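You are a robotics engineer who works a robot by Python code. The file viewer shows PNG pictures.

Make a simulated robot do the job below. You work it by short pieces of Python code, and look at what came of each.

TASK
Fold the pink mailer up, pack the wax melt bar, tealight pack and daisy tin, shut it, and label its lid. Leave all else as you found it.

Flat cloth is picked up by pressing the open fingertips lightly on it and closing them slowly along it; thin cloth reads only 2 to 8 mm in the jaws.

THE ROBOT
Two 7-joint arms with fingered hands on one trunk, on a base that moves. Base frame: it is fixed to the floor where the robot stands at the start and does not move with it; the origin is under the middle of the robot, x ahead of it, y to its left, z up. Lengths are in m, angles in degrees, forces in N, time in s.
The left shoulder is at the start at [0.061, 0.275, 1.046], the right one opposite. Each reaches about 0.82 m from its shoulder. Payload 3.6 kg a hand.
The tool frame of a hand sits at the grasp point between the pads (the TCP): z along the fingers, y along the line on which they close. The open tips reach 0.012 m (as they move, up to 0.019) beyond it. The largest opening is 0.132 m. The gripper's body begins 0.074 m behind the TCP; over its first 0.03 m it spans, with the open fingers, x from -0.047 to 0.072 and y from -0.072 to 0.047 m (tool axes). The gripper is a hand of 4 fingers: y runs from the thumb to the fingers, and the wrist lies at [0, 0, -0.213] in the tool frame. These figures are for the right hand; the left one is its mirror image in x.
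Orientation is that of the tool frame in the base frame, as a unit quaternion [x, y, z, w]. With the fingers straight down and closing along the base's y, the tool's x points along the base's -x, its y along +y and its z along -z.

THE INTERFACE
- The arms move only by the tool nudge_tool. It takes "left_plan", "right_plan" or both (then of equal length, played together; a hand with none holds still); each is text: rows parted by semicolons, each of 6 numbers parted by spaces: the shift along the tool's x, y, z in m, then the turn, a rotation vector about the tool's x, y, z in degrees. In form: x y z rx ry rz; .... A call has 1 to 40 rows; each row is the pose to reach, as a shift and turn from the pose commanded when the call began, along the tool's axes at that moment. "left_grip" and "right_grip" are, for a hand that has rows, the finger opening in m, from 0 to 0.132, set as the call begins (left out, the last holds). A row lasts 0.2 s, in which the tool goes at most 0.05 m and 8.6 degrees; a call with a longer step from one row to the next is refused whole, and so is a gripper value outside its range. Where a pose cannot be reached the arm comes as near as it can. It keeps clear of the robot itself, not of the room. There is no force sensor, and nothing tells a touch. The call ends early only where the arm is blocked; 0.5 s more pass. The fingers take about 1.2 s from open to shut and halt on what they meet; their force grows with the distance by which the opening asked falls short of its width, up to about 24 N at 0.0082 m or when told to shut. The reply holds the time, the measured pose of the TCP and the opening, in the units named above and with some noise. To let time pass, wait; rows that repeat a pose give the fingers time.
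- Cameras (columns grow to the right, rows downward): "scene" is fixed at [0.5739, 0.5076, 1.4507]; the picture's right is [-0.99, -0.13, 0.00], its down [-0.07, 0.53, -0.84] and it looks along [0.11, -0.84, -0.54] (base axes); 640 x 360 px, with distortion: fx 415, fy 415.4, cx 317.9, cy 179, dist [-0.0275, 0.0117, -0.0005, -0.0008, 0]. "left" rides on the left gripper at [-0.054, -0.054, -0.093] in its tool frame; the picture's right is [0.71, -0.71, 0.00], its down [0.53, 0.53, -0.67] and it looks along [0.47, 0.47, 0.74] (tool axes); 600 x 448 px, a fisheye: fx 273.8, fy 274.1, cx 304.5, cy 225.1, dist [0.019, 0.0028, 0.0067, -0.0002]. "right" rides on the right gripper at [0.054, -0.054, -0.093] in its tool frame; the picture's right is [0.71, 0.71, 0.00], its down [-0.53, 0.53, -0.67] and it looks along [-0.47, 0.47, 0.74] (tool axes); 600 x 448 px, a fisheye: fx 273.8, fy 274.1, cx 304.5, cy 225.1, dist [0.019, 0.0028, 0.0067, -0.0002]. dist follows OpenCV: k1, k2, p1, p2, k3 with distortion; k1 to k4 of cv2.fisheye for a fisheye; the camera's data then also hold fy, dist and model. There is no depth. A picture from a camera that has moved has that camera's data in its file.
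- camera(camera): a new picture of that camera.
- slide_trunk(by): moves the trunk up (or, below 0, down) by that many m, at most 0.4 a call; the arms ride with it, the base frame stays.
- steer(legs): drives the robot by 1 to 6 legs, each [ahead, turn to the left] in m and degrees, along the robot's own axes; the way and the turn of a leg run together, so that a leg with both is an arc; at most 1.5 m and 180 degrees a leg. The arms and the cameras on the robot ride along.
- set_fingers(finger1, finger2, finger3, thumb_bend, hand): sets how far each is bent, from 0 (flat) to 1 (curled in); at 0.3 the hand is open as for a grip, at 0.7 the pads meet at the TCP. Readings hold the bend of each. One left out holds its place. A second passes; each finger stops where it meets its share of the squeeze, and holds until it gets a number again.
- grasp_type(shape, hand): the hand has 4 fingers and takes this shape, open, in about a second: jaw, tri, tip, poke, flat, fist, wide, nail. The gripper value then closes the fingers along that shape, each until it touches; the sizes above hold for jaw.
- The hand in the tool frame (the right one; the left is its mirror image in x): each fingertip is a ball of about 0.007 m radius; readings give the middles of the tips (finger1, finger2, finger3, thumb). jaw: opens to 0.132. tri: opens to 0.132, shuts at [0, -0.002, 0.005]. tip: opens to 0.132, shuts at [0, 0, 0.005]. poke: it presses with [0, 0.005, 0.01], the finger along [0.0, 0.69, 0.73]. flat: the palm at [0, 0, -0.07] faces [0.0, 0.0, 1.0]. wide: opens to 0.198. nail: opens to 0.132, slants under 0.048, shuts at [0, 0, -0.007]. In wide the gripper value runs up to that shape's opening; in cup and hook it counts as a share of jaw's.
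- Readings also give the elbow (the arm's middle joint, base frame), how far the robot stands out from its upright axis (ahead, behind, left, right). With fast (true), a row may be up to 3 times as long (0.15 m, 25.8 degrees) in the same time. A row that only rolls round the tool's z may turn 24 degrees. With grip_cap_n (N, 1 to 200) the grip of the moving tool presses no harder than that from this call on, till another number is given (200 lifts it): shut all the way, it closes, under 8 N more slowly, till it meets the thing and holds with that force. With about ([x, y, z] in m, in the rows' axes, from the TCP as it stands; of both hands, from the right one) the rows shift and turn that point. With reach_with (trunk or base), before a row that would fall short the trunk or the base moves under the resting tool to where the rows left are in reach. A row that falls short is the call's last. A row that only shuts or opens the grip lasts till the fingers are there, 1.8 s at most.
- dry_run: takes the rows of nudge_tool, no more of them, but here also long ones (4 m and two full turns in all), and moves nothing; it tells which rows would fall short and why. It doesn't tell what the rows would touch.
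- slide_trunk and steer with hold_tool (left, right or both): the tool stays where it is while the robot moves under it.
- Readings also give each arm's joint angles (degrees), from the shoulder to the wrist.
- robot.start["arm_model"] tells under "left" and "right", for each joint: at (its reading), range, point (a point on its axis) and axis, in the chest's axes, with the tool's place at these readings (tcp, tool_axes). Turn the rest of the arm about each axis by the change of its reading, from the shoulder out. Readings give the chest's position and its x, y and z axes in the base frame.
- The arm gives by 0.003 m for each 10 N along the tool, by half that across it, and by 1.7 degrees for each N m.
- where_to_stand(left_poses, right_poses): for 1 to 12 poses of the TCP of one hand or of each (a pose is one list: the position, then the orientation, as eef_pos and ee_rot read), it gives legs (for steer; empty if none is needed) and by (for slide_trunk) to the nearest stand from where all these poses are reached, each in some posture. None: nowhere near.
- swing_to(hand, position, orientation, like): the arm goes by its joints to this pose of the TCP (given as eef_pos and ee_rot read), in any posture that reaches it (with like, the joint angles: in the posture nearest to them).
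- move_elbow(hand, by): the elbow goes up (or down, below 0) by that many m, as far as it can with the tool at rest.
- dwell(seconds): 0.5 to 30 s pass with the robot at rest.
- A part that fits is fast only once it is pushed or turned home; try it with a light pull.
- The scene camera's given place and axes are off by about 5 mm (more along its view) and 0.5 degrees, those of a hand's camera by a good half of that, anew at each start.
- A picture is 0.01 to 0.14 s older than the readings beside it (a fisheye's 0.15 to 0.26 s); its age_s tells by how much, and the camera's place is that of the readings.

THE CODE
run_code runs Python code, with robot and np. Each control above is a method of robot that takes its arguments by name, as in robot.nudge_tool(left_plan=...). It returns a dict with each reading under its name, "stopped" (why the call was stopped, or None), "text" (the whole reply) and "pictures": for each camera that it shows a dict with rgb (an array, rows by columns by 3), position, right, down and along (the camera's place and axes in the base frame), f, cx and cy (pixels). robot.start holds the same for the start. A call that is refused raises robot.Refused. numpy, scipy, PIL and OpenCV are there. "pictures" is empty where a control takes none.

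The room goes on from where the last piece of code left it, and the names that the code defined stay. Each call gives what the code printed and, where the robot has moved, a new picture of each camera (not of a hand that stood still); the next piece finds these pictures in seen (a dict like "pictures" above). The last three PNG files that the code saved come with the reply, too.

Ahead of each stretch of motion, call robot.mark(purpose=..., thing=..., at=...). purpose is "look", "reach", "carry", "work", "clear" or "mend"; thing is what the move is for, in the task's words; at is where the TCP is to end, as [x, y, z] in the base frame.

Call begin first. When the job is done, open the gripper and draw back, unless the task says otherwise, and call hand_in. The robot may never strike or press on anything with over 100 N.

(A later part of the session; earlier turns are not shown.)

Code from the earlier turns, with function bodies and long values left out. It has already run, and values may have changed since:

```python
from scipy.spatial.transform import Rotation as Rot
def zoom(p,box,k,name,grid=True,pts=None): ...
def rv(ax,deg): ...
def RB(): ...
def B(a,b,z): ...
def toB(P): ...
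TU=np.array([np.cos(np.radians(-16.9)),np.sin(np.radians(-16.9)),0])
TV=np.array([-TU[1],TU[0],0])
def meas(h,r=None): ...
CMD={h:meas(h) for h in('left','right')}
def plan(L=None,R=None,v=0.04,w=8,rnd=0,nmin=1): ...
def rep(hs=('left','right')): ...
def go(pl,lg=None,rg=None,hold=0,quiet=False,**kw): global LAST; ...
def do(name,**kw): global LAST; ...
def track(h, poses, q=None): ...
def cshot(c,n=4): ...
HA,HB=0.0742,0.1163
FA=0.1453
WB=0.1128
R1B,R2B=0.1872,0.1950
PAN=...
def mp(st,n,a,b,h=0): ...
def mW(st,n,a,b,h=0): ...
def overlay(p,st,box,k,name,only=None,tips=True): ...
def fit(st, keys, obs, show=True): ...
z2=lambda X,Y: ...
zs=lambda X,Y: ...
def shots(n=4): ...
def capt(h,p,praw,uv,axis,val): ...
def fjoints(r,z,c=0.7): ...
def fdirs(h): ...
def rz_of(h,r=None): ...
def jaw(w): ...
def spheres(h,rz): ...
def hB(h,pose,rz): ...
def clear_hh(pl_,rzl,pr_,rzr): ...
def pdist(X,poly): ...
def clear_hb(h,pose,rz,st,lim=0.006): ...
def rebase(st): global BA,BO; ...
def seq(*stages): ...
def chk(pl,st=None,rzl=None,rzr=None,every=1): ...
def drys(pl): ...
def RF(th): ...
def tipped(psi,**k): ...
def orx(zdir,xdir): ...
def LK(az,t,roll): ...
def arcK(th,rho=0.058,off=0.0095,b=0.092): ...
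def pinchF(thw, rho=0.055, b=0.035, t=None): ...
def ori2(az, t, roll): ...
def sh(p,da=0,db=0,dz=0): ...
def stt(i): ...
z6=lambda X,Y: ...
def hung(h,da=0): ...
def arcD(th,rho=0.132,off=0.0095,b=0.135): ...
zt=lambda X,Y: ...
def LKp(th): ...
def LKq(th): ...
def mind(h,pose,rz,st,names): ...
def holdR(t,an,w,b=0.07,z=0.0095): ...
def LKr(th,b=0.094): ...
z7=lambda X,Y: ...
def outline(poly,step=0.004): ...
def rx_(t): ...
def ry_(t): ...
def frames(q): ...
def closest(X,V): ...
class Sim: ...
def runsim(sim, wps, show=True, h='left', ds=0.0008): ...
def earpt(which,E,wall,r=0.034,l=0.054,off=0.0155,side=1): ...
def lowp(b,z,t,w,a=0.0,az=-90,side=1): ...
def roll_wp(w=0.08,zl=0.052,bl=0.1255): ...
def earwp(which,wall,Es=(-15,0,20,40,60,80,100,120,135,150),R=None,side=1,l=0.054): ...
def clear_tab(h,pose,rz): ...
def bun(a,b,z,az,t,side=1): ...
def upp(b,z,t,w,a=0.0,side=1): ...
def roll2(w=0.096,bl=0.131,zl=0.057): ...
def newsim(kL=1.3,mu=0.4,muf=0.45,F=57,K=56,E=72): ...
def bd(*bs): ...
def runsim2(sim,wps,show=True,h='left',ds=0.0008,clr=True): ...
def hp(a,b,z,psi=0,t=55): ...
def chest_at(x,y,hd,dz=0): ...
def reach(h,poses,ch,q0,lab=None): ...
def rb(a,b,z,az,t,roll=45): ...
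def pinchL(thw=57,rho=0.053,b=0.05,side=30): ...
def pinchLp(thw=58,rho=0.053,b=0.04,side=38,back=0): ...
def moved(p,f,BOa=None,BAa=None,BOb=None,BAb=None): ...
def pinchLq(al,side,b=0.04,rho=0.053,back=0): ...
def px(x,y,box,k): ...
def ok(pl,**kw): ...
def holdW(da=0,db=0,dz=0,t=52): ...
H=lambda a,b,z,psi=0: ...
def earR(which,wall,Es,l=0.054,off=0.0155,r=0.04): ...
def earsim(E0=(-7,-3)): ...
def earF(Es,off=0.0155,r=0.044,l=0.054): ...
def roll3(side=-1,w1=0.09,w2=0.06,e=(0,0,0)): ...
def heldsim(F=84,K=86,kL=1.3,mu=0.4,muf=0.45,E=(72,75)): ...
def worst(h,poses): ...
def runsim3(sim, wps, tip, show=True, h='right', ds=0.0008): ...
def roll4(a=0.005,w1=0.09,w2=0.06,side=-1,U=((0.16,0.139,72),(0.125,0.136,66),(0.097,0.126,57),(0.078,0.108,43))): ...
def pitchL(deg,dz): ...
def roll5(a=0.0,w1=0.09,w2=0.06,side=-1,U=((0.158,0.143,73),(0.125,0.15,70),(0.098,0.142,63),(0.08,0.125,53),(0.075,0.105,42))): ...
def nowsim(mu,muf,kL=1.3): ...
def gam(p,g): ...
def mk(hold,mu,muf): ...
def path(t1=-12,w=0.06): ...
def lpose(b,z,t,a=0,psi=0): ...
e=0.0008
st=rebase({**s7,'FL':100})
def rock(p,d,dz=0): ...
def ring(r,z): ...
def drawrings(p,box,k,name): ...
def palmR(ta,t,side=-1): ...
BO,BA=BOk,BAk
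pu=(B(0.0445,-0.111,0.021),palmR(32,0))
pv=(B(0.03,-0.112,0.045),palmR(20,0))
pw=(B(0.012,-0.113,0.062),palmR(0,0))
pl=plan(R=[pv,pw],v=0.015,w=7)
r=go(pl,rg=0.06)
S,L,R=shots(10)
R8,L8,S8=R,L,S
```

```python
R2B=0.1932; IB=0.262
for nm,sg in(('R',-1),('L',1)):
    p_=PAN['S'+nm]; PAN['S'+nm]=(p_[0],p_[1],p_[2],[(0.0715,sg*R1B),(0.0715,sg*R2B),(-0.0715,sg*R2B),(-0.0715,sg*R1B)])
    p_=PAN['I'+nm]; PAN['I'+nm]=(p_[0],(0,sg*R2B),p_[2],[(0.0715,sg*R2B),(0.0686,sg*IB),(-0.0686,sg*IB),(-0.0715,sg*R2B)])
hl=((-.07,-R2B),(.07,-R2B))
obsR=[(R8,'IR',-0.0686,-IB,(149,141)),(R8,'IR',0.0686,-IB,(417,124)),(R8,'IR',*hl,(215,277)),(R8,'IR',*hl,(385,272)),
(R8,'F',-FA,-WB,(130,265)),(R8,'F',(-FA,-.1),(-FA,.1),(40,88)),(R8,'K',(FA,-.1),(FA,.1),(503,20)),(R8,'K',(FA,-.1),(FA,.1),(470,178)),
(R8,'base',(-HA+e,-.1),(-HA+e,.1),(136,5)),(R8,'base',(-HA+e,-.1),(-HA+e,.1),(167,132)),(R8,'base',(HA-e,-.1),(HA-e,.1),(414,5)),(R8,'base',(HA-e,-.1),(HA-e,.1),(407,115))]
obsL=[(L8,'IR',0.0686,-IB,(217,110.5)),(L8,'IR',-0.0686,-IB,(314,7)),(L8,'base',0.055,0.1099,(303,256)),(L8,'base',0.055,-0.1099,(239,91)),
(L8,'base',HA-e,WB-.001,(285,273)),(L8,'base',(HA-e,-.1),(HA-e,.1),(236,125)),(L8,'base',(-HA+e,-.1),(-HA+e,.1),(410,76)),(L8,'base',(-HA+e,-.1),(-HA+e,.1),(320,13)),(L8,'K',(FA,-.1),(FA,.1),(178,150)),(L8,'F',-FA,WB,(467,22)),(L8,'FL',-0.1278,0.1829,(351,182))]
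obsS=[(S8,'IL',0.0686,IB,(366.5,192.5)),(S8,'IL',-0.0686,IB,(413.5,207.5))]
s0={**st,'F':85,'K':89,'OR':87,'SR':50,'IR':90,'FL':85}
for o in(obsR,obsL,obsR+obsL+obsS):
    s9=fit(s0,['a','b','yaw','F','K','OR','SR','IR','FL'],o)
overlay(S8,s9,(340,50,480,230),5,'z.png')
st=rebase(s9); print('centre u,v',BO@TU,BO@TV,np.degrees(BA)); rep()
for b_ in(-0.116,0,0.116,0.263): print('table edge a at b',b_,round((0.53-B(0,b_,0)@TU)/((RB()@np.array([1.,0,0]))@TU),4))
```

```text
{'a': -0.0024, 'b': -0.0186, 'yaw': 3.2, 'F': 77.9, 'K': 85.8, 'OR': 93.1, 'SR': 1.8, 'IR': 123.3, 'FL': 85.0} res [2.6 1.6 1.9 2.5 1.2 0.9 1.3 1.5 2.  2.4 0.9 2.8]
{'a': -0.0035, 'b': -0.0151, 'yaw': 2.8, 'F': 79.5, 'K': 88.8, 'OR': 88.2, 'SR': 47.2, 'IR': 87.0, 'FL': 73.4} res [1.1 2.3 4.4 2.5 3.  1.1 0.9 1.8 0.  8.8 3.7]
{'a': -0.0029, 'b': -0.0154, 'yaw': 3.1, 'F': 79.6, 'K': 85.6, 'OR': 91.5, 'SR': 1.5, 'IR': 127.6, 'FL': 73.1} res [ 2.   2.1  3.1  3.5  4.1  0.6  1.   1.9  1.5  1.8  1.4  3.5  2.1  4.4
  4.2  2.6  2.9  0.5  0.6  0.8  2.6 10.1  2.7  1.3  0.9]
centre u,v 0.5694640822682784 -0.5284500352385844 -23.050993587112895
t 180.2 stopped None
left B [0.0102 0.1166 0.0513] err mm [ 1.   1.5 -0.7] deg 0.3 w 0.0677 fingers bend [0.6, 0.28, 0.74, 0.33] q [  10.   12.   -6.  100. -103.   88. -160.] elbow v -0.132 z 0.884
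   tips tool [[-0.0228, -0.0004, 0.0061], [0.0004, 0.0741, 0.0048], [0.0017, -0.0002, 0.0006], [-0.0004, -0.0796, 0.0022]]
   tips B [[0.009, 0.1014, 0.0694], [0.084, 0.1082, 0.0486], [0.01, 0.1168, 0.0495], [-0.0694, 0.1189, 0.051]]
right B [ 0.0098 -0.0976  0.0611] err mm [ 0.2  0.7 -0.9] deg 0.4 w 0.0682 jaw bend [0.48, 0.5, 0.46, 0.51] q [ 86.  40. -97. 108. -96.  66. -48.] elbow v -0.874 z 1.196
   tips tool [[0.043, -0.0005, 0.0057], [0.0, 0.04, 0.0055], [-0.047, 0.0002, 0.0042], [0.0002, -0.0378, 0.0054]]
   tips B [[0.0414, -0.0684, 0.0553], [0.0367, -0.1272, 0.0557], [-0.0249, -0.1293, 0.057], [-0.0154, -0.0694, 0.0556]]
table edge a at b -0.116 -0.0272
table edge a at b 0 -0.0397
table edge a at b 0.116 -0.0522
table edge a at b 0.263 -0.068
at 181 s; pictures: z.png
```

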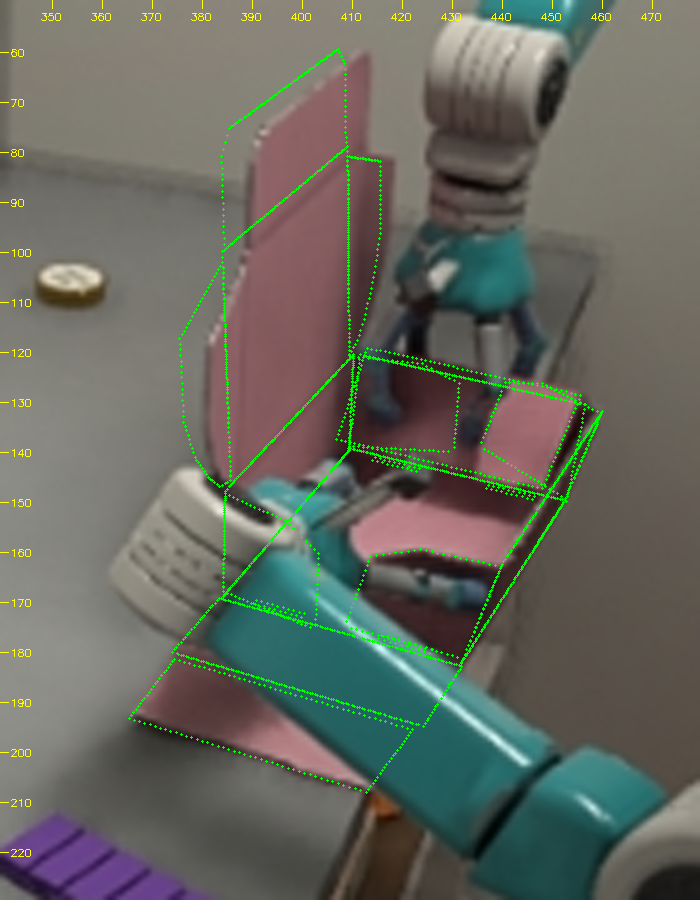

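```python
BO2=BO+TU*(0.576-BO@TU)+TV*(-0.522-BO@TV); BA2=np.radians(-16.3)
print(BO2, toB(BO2).round(4))
l0=lpose(0.118,0.052,65,a=0.0)
Rp=[moved(CMD['right'],f) for f in np.linspace(0.25,1,4)]
Lp=[moved((CMD['left'][0]+(l0[0]-CMD['left'][0])*f, l0[1]),f) for f in np.linspace(0.25,1,4)]
pl=plan(L=Lp,R=Rp,v=0.008,w=1.5); print(len(pl['left']),ok(pl),worst('right',Rp))
track('left',pl['left']); 
print(ok(plan(L=[moved(lpose(0.10,0.052,65),1)])), ok(plan(R=[moved((B(0.046,-0.105,0.013),palmR(35,0)),1)])), ok(plan(R=[moved((B(0.046,-0.112,0.010),palmR(35,-8)),1)])))
track('right',plan(R=[moved((B(0.046,-0.112,0.010),palmR(35,-8)),1)])['right']);
print(robot.start['arm_model']['right']['range'],robot.start['arm_model']['left']['range'])
```

```text
[ 0.39937808 -0.66690115  0.801     ] [0.0058 0.0071 0.    ]
7 True [-0.89, -0.887, -0.884, -0.881]
left end q [   6.   30.  -21.  111.  -97.   62. -150.] max err 0.0 0.0 elbow v min -0.113 end -0.044
True True True
right end q [  81.   31. -109.  111. -147.   73.  -22.] max err 0.0 0.0 elbow v min -0.871 end -0.842
[[-66.0, 170.0], [-23.0, 147.0], [-147.0, 147.0], [2.0, 144.0], [-164.0, 164.0], [-115.0, 115.0], [-172.0, 172.0]] [[-66.0, 170.0], [-23.0, 147.0], [-147.0, 147.0], [2.0, 144.0], [-164.0, 164.0], [-115.0, 115.0], [-172.0, 172.0]]
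at 181 s; pictures: scene
```

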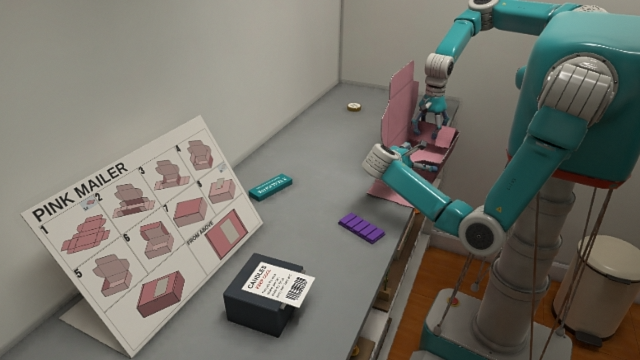

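```python
robot.mark(purpose='mend',thing='square the pink mailer to the table edge',at=list(map(float,Rp[-1][0])))
r=do('set_fingers',thumb_bend=0.08,finger2=0.0,hand='left')
assert ok(pl)
r=go(pl)
BO,BA=BO2.copy(),BA2
S8,L8,R8=shots(10)
overlay(S8,{**st,'F':79,'K':79},(340,50,480,230),5,'z.png')
overlay(gam(L8,0.7),{**st,'F':79,'K':79},(150,0,490,300),3,'l.png',only=['base','F','K','IR','FL','KL']); overlay(gam(R8,0.7),{**st,'F':79,'K':79},(0,0,600,300),2,'r.png',only=['base','F','K','IR'])
```

```text
t 185.2 stopped None
left B [-0.0074  0.1232  0.0521] err mm [ 0.7 -1.1  0.1] deg 0.5 w 0.0859 fingers bend [0.6, 0.0, 0.74, 0.23] q [   1.   10.   -5.  110. -108.   83. -155.] elbow v -0.134 z 0.873
   tips tool [[-0.0228, -0.0004, 0.0061], [0.0004, 0.1004, -0.0134], [0.0014, -0.0002, 0.0004], [0.0006, -0.0973, -0.0102]]
   tips B [[-0.006, 0.1083, 0.0703], [0.0909, 0.1471, 0.0568], [-0.0076, 0.1234, 0.0507], [-0.1051, 0.1214, 0.0563]]
right B [ 0.0278 -0.089   0.0631] err mm [0.9 0.3 1.1] deg 0.3 w 0.0614 jaw bend [0.52, 0.52, 0.51, 0.51] q [ 86.  38. -96. 104. -95.  66. -57.] elbow v -0.869 z 1.198
   tips tool [[0.0357, -0.0005, 0.0053], [0.0001, 0.0372, 0.0046], [-0.037, 0.0, 0.0047], [0.0003, -0.0364, 0.0056]]
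   tips B [[0.0511, -0.0619, 0.058], [0.0558, -0.1135, 0.0585], [0.0034, -0.1168, 0.0582], [0.0007, -0.0647, 0.0575]]
at 185 s; pictures: scene, right, left, z.png, l.png, r.png
```

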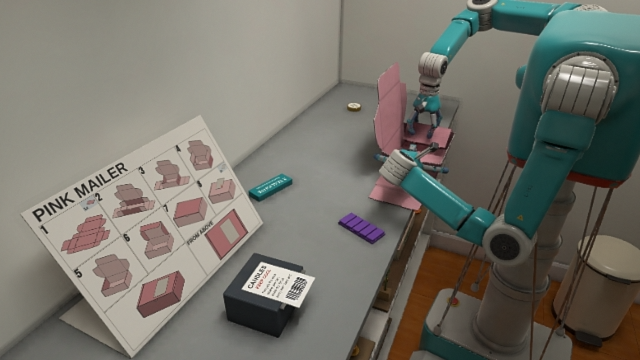

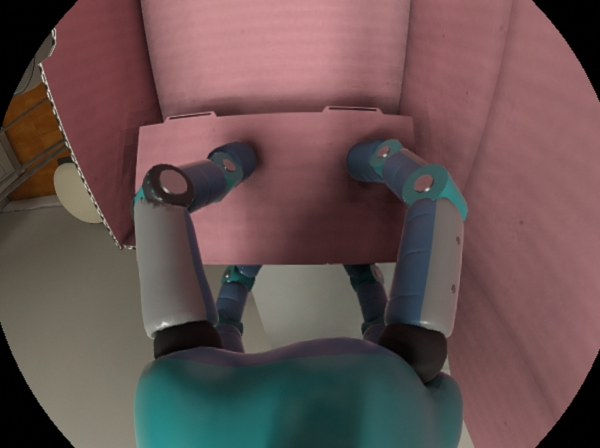

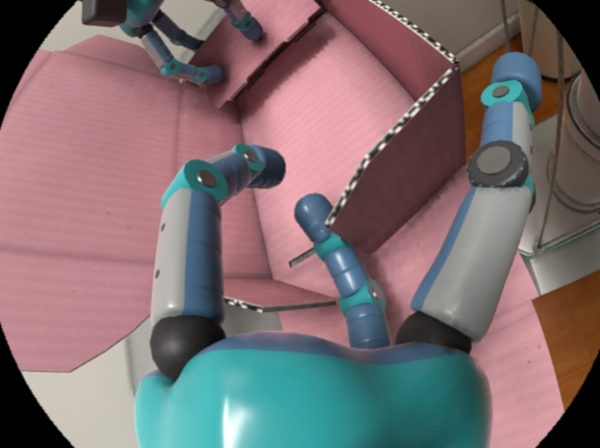

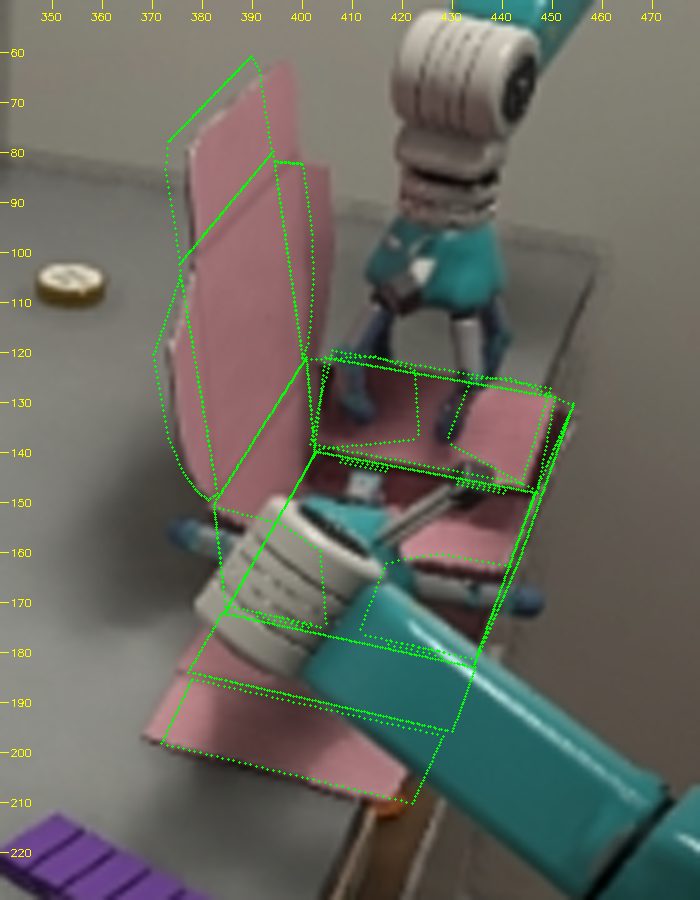

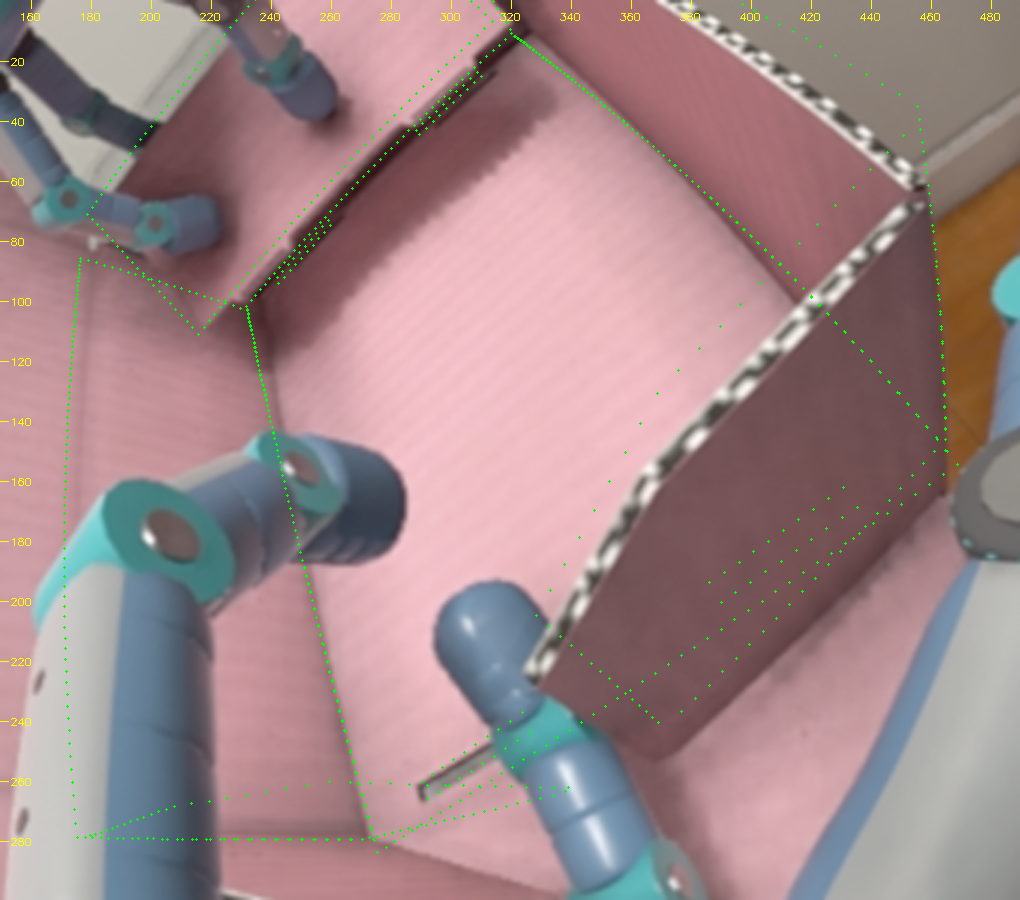

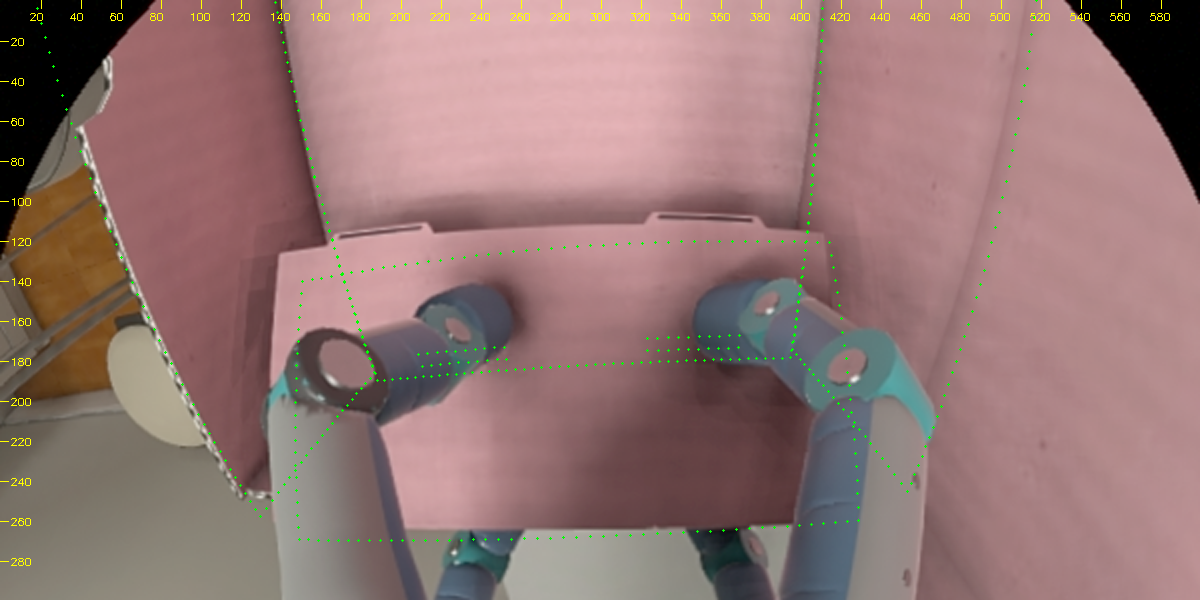

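```python
obsR=[(R8,'IR',-0.0686,-IB,(139.5,126)),(R8,'IR',0.0686,-IB,(411,116)),(R8,'IR',*hl,(215,264)),(R8,'IR',*hl,(385,262)),
(R8,'F',-FA,-WB,(121,247)),(R8,'F',(-FA,-.1),(-FA,.1),(41,66)),(R8,'K',(FA,-.1),(FA,.1),(510,10)),(R8,'K',(FA,-.1),(FA,.1),(470,178)),
(R8,'base',(-HA+e,-.1),(-HA+e,.1),(141,5)),(R8,'base',(-HA+e,-.1),(-HA+e,.1),(163,115)),(R8,'base',(HA-e,-.1),(HA-e,.1),(409,5)),(R8,'base',(HA-e,-.1),(HA-e,.1),(399,108))]
obsL=[(L8,'IR',0.0686,-IB,(217,110.5)),(L8,'IR',-0.0686,-IB,(320,8)),(L8,'base',0.055,0.1099,(290,263.5)),
(L8,'base',HA-e,WB-.001,(272.5,277)),(L8,'base',(HA-e,-.1),(HA-e,.1),(240,125)),(L8,'base',(-HA+e,-.1),(-HA+e,.1),(415,99)),(L8,'base',(-HA+e,-.1),(-HA+e,.1),(328,14)),(L8,'K',(FA,-.1),(FA,.1),(177,150)),(L8,'F',-FA,WB,(458,63))]
obsS=[(S8,'IL',0.0686,IB,(368.3,196.7))]
s0={**st,'F':80,'K':80,'OR':87,'SR':50,'IR':90,'FL':72}
for o in(obsR,obsL,obsR+obsL+obsS):
    s9=fit(s0,['a','b','yaw','F','K','OR','SR','IR'],o)
st=rebase(s9); print('centre u,v',BO@TU,BO@TV,np.degrees(BA)); rep()
for b_ in(-0.116,0,0.116,0.263): print('table edge a at b',b_,round((0.53-B(0,b_,0)@TU)/((RB()@np.array([1.,0,0]))@TU),4))
```

```text
{'a': 0.0003, 'b': 0.0054, 'yaw': -2.5, 'F': 82.0, 'K': 81.1, 'OR': 90.2, 'SR': 3.6, 'IR': 123.6} res [1.5 1.4 1.3 1.1 0.3 0.3 1.  1.1 0.5 1.  0.4 0.5]
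{'a': -0.0015, 'b': 0.0045, 'yaw': -3.2, 'F': 81.0, 'K': 88.3, 'OR': 91.1, 'SR': 43.1, 'IR': 82.5} res [0.3 2.9 5.4 4.  0.6 0.1 3.7 0.  3.9]
{'a': -0.0003, 'b': 0.0049, 'yaw': -2.5, 'F': 81.3, 'K': 80.8, 'OR': 91.1, 'SR': 2.5, 'IR': 125.1} res [1.6 0.8 2.1 1.9 1.8 1.4 0.6 1.5 1.3 1.7 0.5 1.4 1.1 2.8 6.5 5.3 0.7 0.8
 1.5 4.4 5.6 1.1]
centre u,v 0.5756639779361553 -0.5171254190205729 -18.80739196167116
t 185.2 stopped None
left B [-0.0041  0.1119  0.0521] err mm [ 0.6 -1.1  0.1] deg 0.5 w 0.0859 fingers bend [0.6, 0.0, 0.74, 0.23] q [   1.   10.   -5.  110. -108.   83. -155.] elbow v -0.134 z 0.873
   tips tool [[-0.0228, -0.0004, 0.0061], [0.0004, 0.1004, -0.0134], [0.0014, -0.0002, 0.0004], [0.0006, -0.0973, -0.0102]]
   tips B [[-0.0037, 0.0969, 0.0703], [0.0958, 0.1284, 0.0568], [-0.0043, 0.1121, 0.0507], [-0.1017, 0.1174, 0.0563]]
right B [ 0.0154 -0.1024  0.0631] err mm [0.9 0.2 1.1] deg 0.3 w 0.0614 jaw bend [0.52, 0.52, 0.51, 0.51] q [ 86.  38. -96. 104. -95.  66. -57.] elbow v -0.869 z 1.198
   tips tool [[0.0357, -0.0005, 0.0053], [0.0001, 0.0372, 0.0046], [-0.037, 0.0, 0.0047], [0.0003, -0.0364, 0.0056]]
   tips B [[0.0405, -0.077, 0.058], [0.0414, -0.1289, 0.0585], [-0.0111, -0.1282, 0.0582], [-0.0099, -0.0761, 0.0575]]
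table edge a at b -0.116 -0.0418
table edge a at b 0 -0.0457
table edge a at b 0.116 -0.0496
table edge a at b 0.263 -0.0544
at 185 s; pictures: none, as the robot has not moved
```

```python
tl=lpose(0.101,0.052,65,a=0.0)
tr=(B(0.0145,-0.0995,0.063),palmR(0,0))
pl=plan(L=[lpose(0.108,0.052,65),tl],R=[tr],v=0.008,w=3); assert ok(pl)
robot.mark(purpose='mend',thing='hold the front and back walls of the pink mailer upright again',at=list(map(float,tl[0])))
r=go(pl,quiet=True)
r=do('set_fingers',thumb_bend=0.25,finger2=0.21,hand='left'); rep()
S8,L8,R8=shots(10)
overlay(gam(R8,0.7),{**st,'F':89,'K':89},(0,0,600,300),2,'r.png',only=['base','F','K','IR'])
overlay(gam(L8,0.7),{**st,'F':89,'K':89},(150,0,490,300),3,'l.png',only=['base','F','K','IR'])
```

```text
t 188.0 stopped None
left B [0.0016 0.1025 0.0539] err mm [1.6 1.5 1.9] deg 0.4 w 0.0706 fingers bend [0.6, 0.21, 0.74, 0.31] q [   4.   10.   -6.  108. -108.   83. -156.] elbow v -0.135 z 0.880
   tips tool [[-0.0228, -0.0004, 0.0061], [-0.0002, 0.0818, 0.0005], [0.0004, 0.0003, -0.0004], [0.0005, -0.0813, 0.0006]]
   tips B [[0.0013, 0.0874, 0.0721], [0.0834, 0.1024, 0.0538], [0.0019, 0.103, 0.0537], [-0.0797, 0.1017, 0.0533]]
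right B [ 0.014  -0.1007  0.0651] err mm [-0.5 -1.2  2.1] deg 0.6 w 0.061 jaw bend [0.52, 0.51, 0.51, 0.51] q [ 86.  38. -96. 104. -95.  66. -57.] elbow v -0.863 z 1.196
   tips tool [[0.0372, -0.0007, 0.0059], [0.0003, 0.0383, 0.005], [-0.038, 0.0003, 0.0057], [0.0003, -0.0364, 0.0056]]
   tips B [[0.04, -0.0741, 0.0591], [0.0412, -0.1278, 0.0604], [-0.0127, -0.1277, 0.0595], [-0.0113, -0.0747, 0.0592]]
at 188 s; pictures: scene, left, r.png, l.png
```

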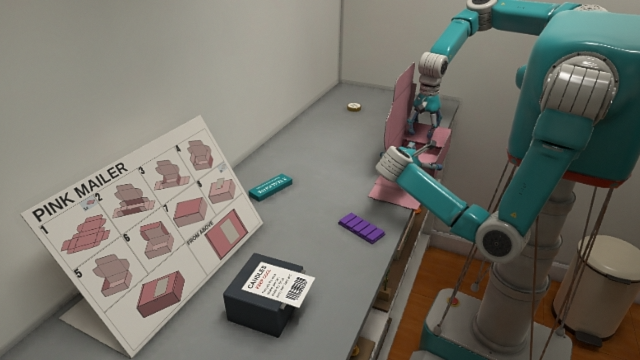

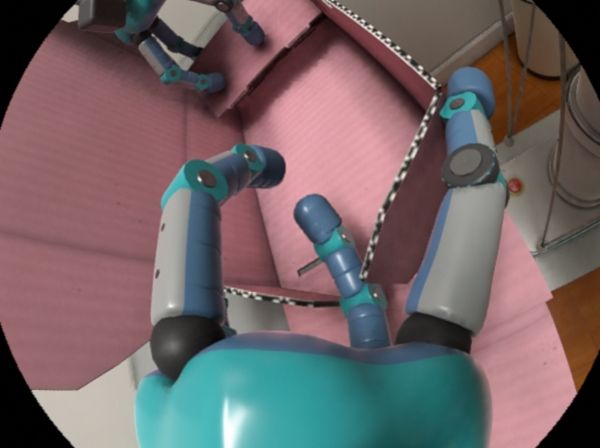

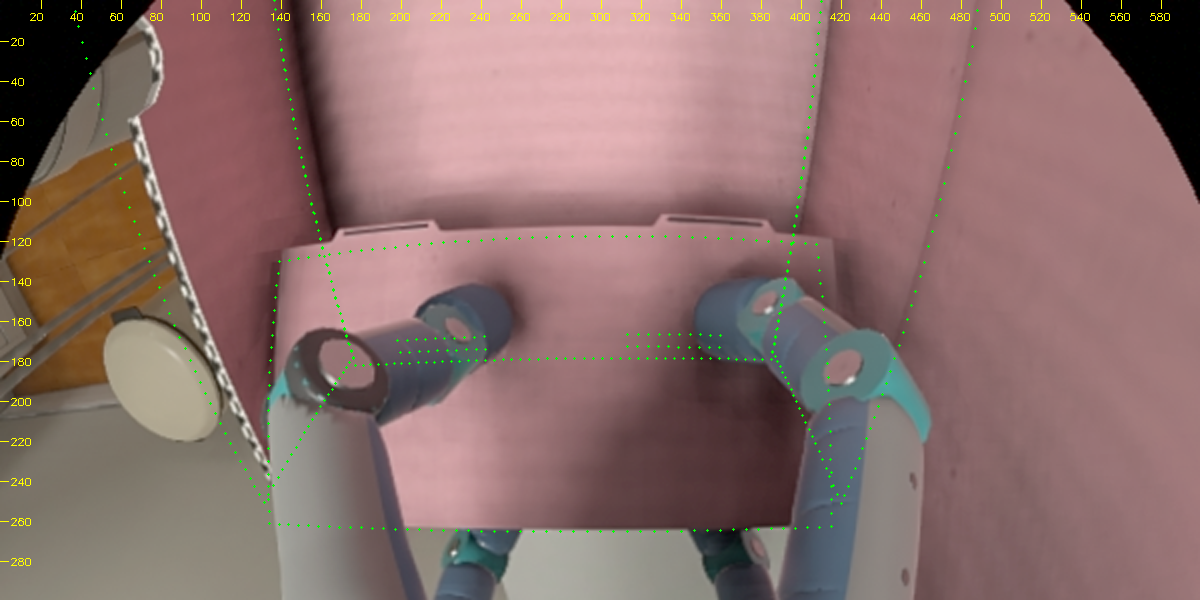

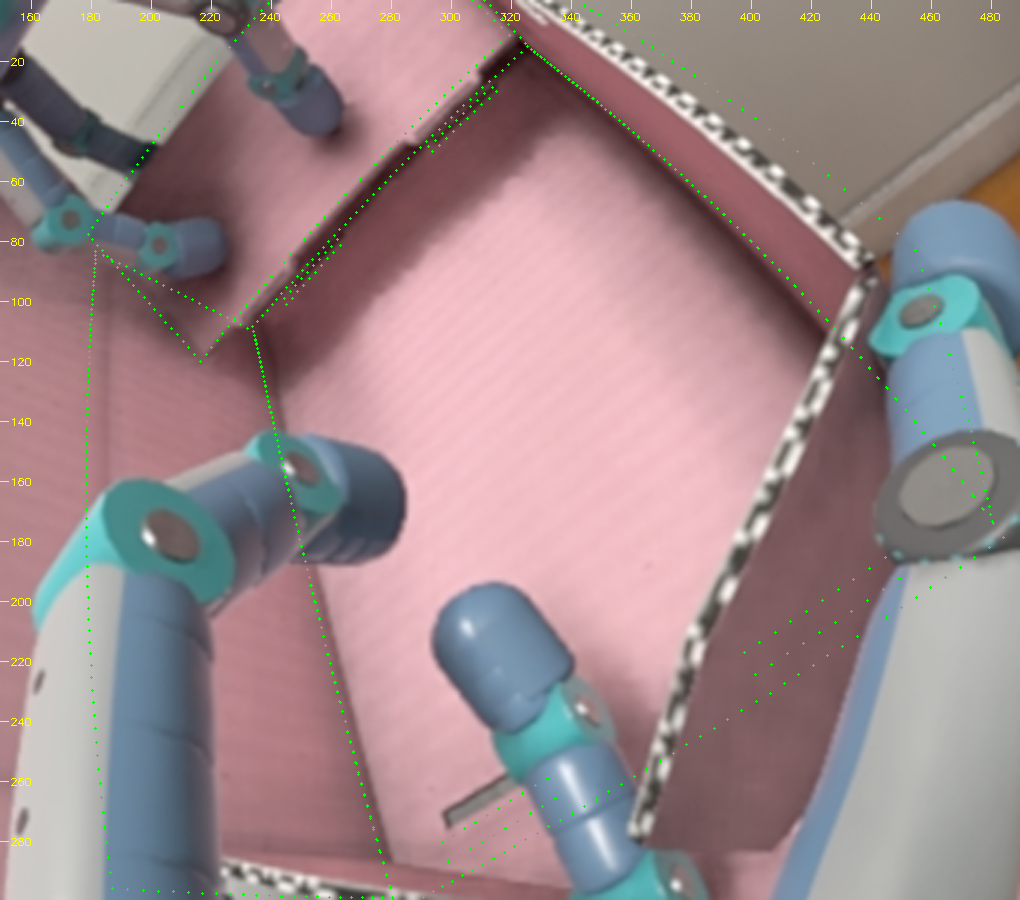

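```python
st=rebase({**st,'a':0.001,'b':-0.004,'yaw':0,'F':91,'K':90})
piv=CMD['left'][0].copy(); dy=2.5
BA2=BA+np.radians(dy); BO2=piv+rv([0,0,1],dy)@(BO-piv); BO2[2]=BO[2]
pa=moved((B(0.024,-0.1015,0.046),palmR(17,0)),0.5); pb=moved((B(0.036,-0.1055,0.036),palmR(35,0)),1); pc=moved((B(0.036,-0.1055,0.0135),palmR(35,0)),1)
lA=moved(CMD['left'],0.5); lB=moved(CMD['left'],1)
pl=plan(L=[lA],R=[pa],v=0.01,w=5); assert ok(pl)
robot.mark(purpose='work',thing='press the top of the right wall of the pink mailer down with the palm',at=list(map(float,pc[0])))
r=go(pl,rg=0.05)
if not r['stopped'] and abs(meas('right')[0][2]-pa[0][2])<0.005:
    pl=seq(dict(L=[lB],R=[pb],v=0.01,w=5),dict(R=[pc],v=0.005,w=5)); assert ok(pl)
    r=go(pl,rg=0.038,quiet=True); BO,BA=BO2.copy(),BA2; rep()
S8,L8,R8=shots(16)
zoom(gam(R8,0.5),(415,195,485,265),12,'r.png'); zoom(gam(R8,0.45),(100,140,400,330),4,'r3.png'); zoom(gam(L8,0.6),(150,0,350,130),6,'l.png')
```

```text
t 189.7 stopped None
left B [-0.0026  0.1064  0.0526] err mm [-1.6  1.4  0.6] deg 0.6 w 0.0673 fingers bend [0.6, 0.16, 0.74, 0.3] q [   3.   10.   -6.  108. -108.   83. -155.] elbow v -0.138 z 0.877
   tips tool [[-0.0228, -0.0004, 0.0061], [0.0003, 0.0861, -0.0012], [0.0008, 0.0001, 0.0016], [0.0002, -0.0792, 0.0034]]
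   tips B [[-0.0026, 0.0913, 0.0708], [0.0835, 0.1089, 0.0522], [-0.0025, 0.1053, 0.0512], [-0.0817, 0.1022, 0.0515]]
right B [ 0.0275 -0.0991  0.047 ] err mm [-1.   1.8  1. ] deg 0.2 w 0.0526 jaw bend [0.53, 0.52, 0.5, 0.54] q [  84.   38. -101.  112. -121.   63.  -41.] elbow v -0.873 z 1.188
   tips tool [[0.0352, 0.0001, 0.0061], [-0.0006, 0.0352, 0.0075], [-0.0376, 0.0002, 0.0064], [0.0003, -0.0331, 0.0052]]
   tips B [[0.0525, -0.0736, 0.0484], [0.0537, -0.1238, 0.0469], [0.0047, -0.1264, 0.0332], [0.0062, -0.076, 0.0353]]
t 191.9 stopped None
left B [-0.0027  0.1091  0.0532] err mm [-1.7  4.1  1.2] deg 0.2 w 0.0686 fingers bend [0.6, 0.22, 0.73, 0.3] q [   3.   10.   -6.  109. -110.   82. -154.] elbow v -0.138 z 0.874
   tips tool [[-0.0228, -0.0004, 0.0061], [0.0001, 0.0787, 0.0033], [0.0019, -0.0005, 0.0022], [0.0005, -0.0801, 0.0012]]
   tips B [[-0.0031, 0.094, 0.0713], [0.076, 0.1059, 0.0516], [-0.0032, 0.1079, 0.0505], [-0.0828, 0.1086, 0.0523]]
right B [ 0.0363 -0.106   0.0268] err mm [ 0.3 -0.5 13.3] deg 1.8 w 0.049 jaw bend [0.54, 0.55, 0.56, 0.55] q [  79.   37. -105.  115. -148.   67.  -28.] elbow v -0.876 z 1.155
   tips tool [[0.0322, -0.0005, 0.0058], [-0.0004, 0.0308, 0.0044], [-0.0302, 0.0, 0.0052], [-0.0003, -0.0316, 0.005]]
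   tips B [[0.0581, -0.0827, 0.034], [0.0568, -0.1279, 0.0352], [0.0214, -0.1276, 0.011], [0.0201, -0.0841, 0.0099]]
at 192 s; pictures: scene, right, left, r.png, r3.png, l.png
```

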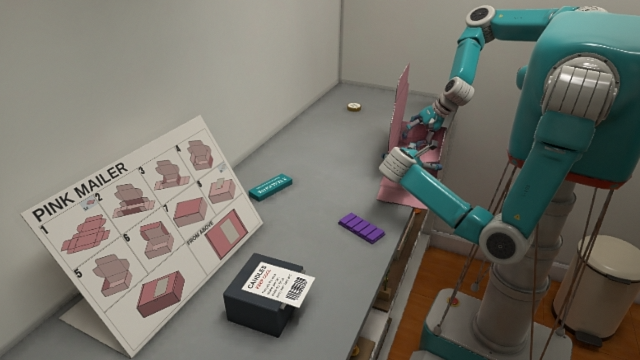

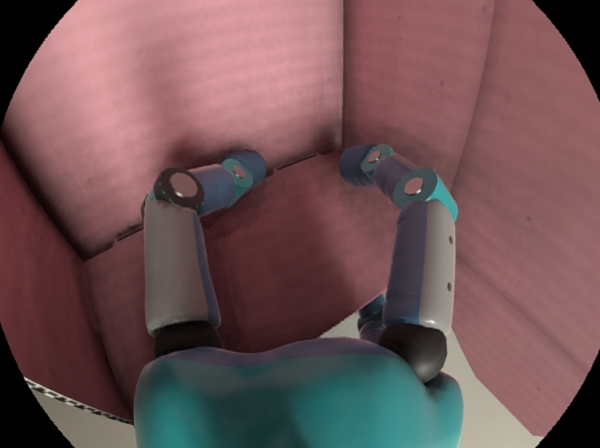

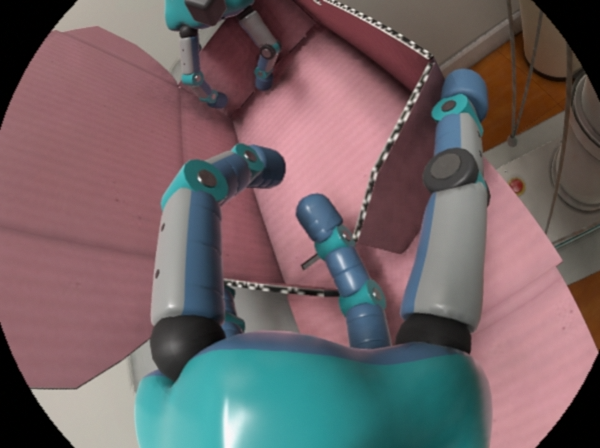

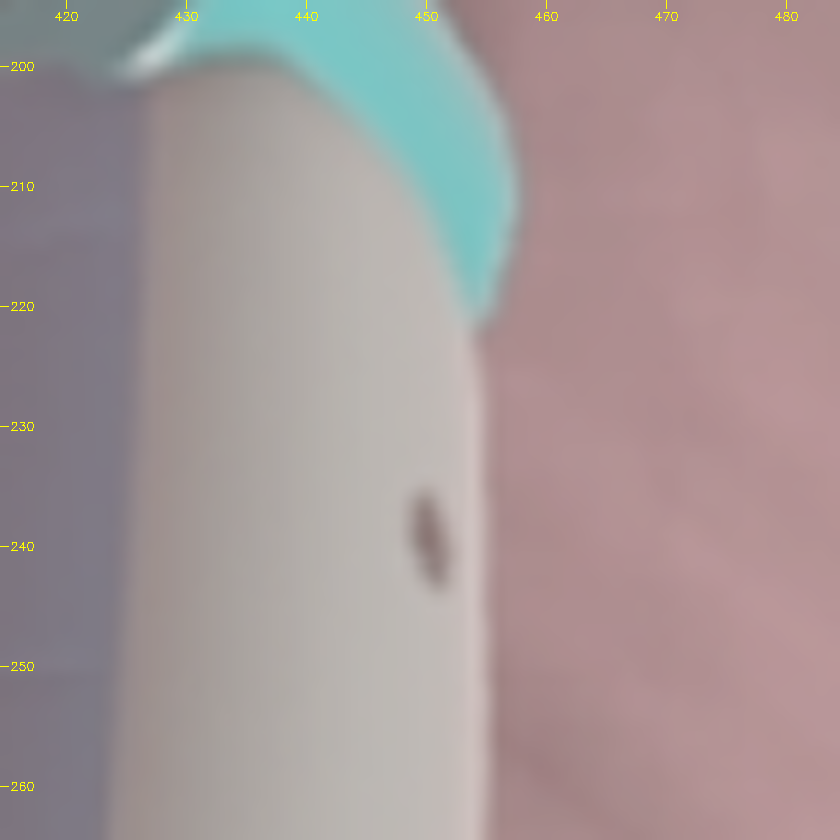

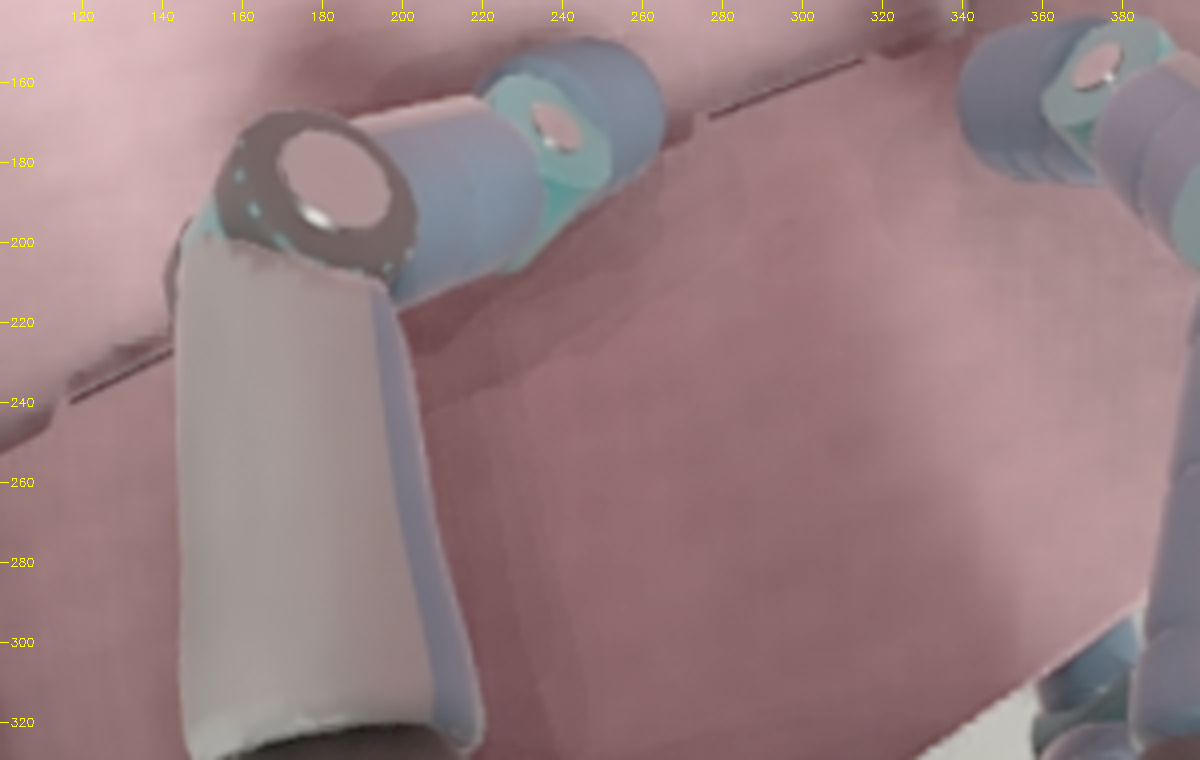

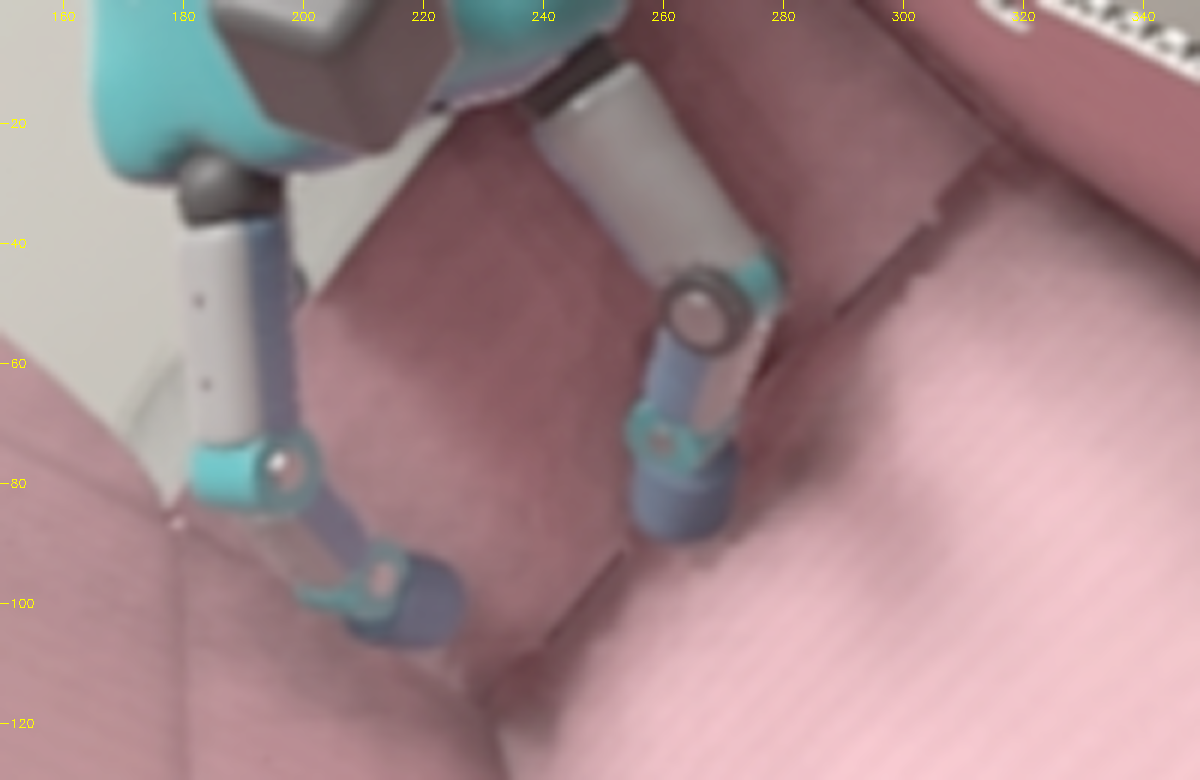

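```python
R0_=palmR(35,0); low=R0_.T@np.array([0,0,-1.]); low[2]=0; low/=np.linalg.norm(low)
PC=low*0.025+np.array([0,0,-0.072]); print(PC)
def swing(p,dta,dt,dz=0):
    c=p[0]+p[1]@PC
    Q=Rot.from_rotvec(RB()@np.array([1.,0,0])*np.radians(dt)).as_matrix()@Rot.from_rotvec(RB()@np.array([0,-1.,0])*np.radians(dta)).as_matrix()
    Rn=Q@p[1]; return (c-Rn@PC+[0,0,dz],Rn)
pf=swing(CMD['right'],5,0,0.003); pg=swing(CMD['right'],5,-10,0.0)
print(toB(pf[0]),toB(pg[0]),(RB().T@pg[1][:,2]).round(2))
pl=seq(dict(R=[pf],v=0.006,w=3),dict(R=[pg],v=0.004,w=3)); assert ok(pl); print(len(pl['right']))
robot.mark(purpose='work',thing='press the right inner wall of the pink mailer out until its tabs drop in',at=list(map(float,pg[0])))
r=go(pl,rg=0.024); print([l for l in r['text'].split('\n') if not l.startswith(('left_','right_'))])
S8,L8,R8=shots(16)
zoom(gam(R8,0.5),(415,195,485,265),12,'r.png'); zoom(gam(R8,0.45),(100,140,400,330),4,'r3.png'); zoom(gam(L8,0.6),(150,0,350,130),6,'l.png')
```

```text
[-0.01767767 -0.01767767 -0.072     ]
[ 0.03965551 -0.1055      0.02205403] [ 0.03965551 -0.11228713  0.01964782] [ 0.64 -0.13 -0.75]
6
t 193.6 stopped None
right B [ 0.0395 -0.1095  0.0308] err mm [-0.1  2.8 11.2] deg 2.2 w 0.0494 jaw bend [0.54, 0.55, 0.55, 0.55] q [  80.   33. -107.  115. -151.   77.  -28.] elbow v -0.853 z 1.152
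   tips tool [[0.0322, -0.0005, 0.0058], [-0.0004, 0.0308, 0.0044], [-0.0311, -0.0006, 0.0052], [-0.0003, -0.0316, 0.005]]
   tips B [[0.0604, -0.0848, 0.036], [0.0595, -0.1293, 0.0441], [0.0254, -0.134, 0.0168], [0.0245, -0.0909, 0.0096]]
['clock: 193.6', "right joints allow a turn about the tool's z of: [220.0, -130.0]", 'trunk travel left (down, up): [-0.461, 0.215]', 'robot x, y, heading: [0.0581, -0.4954, -25.1]', 'stands out: [0.477, 0.259, 0.389, 0.418]', 'chest position: [0.0624, -0.495, 1.1814]', 'chest axes: [[0.9059, -0.423, -0.0175], [0.4231, 0.9061, -0.0008], [0.0162, -0.0067, 0.9998]]']
at 194 s; pictures: scene, right, r.png, r3.png, l.png
```

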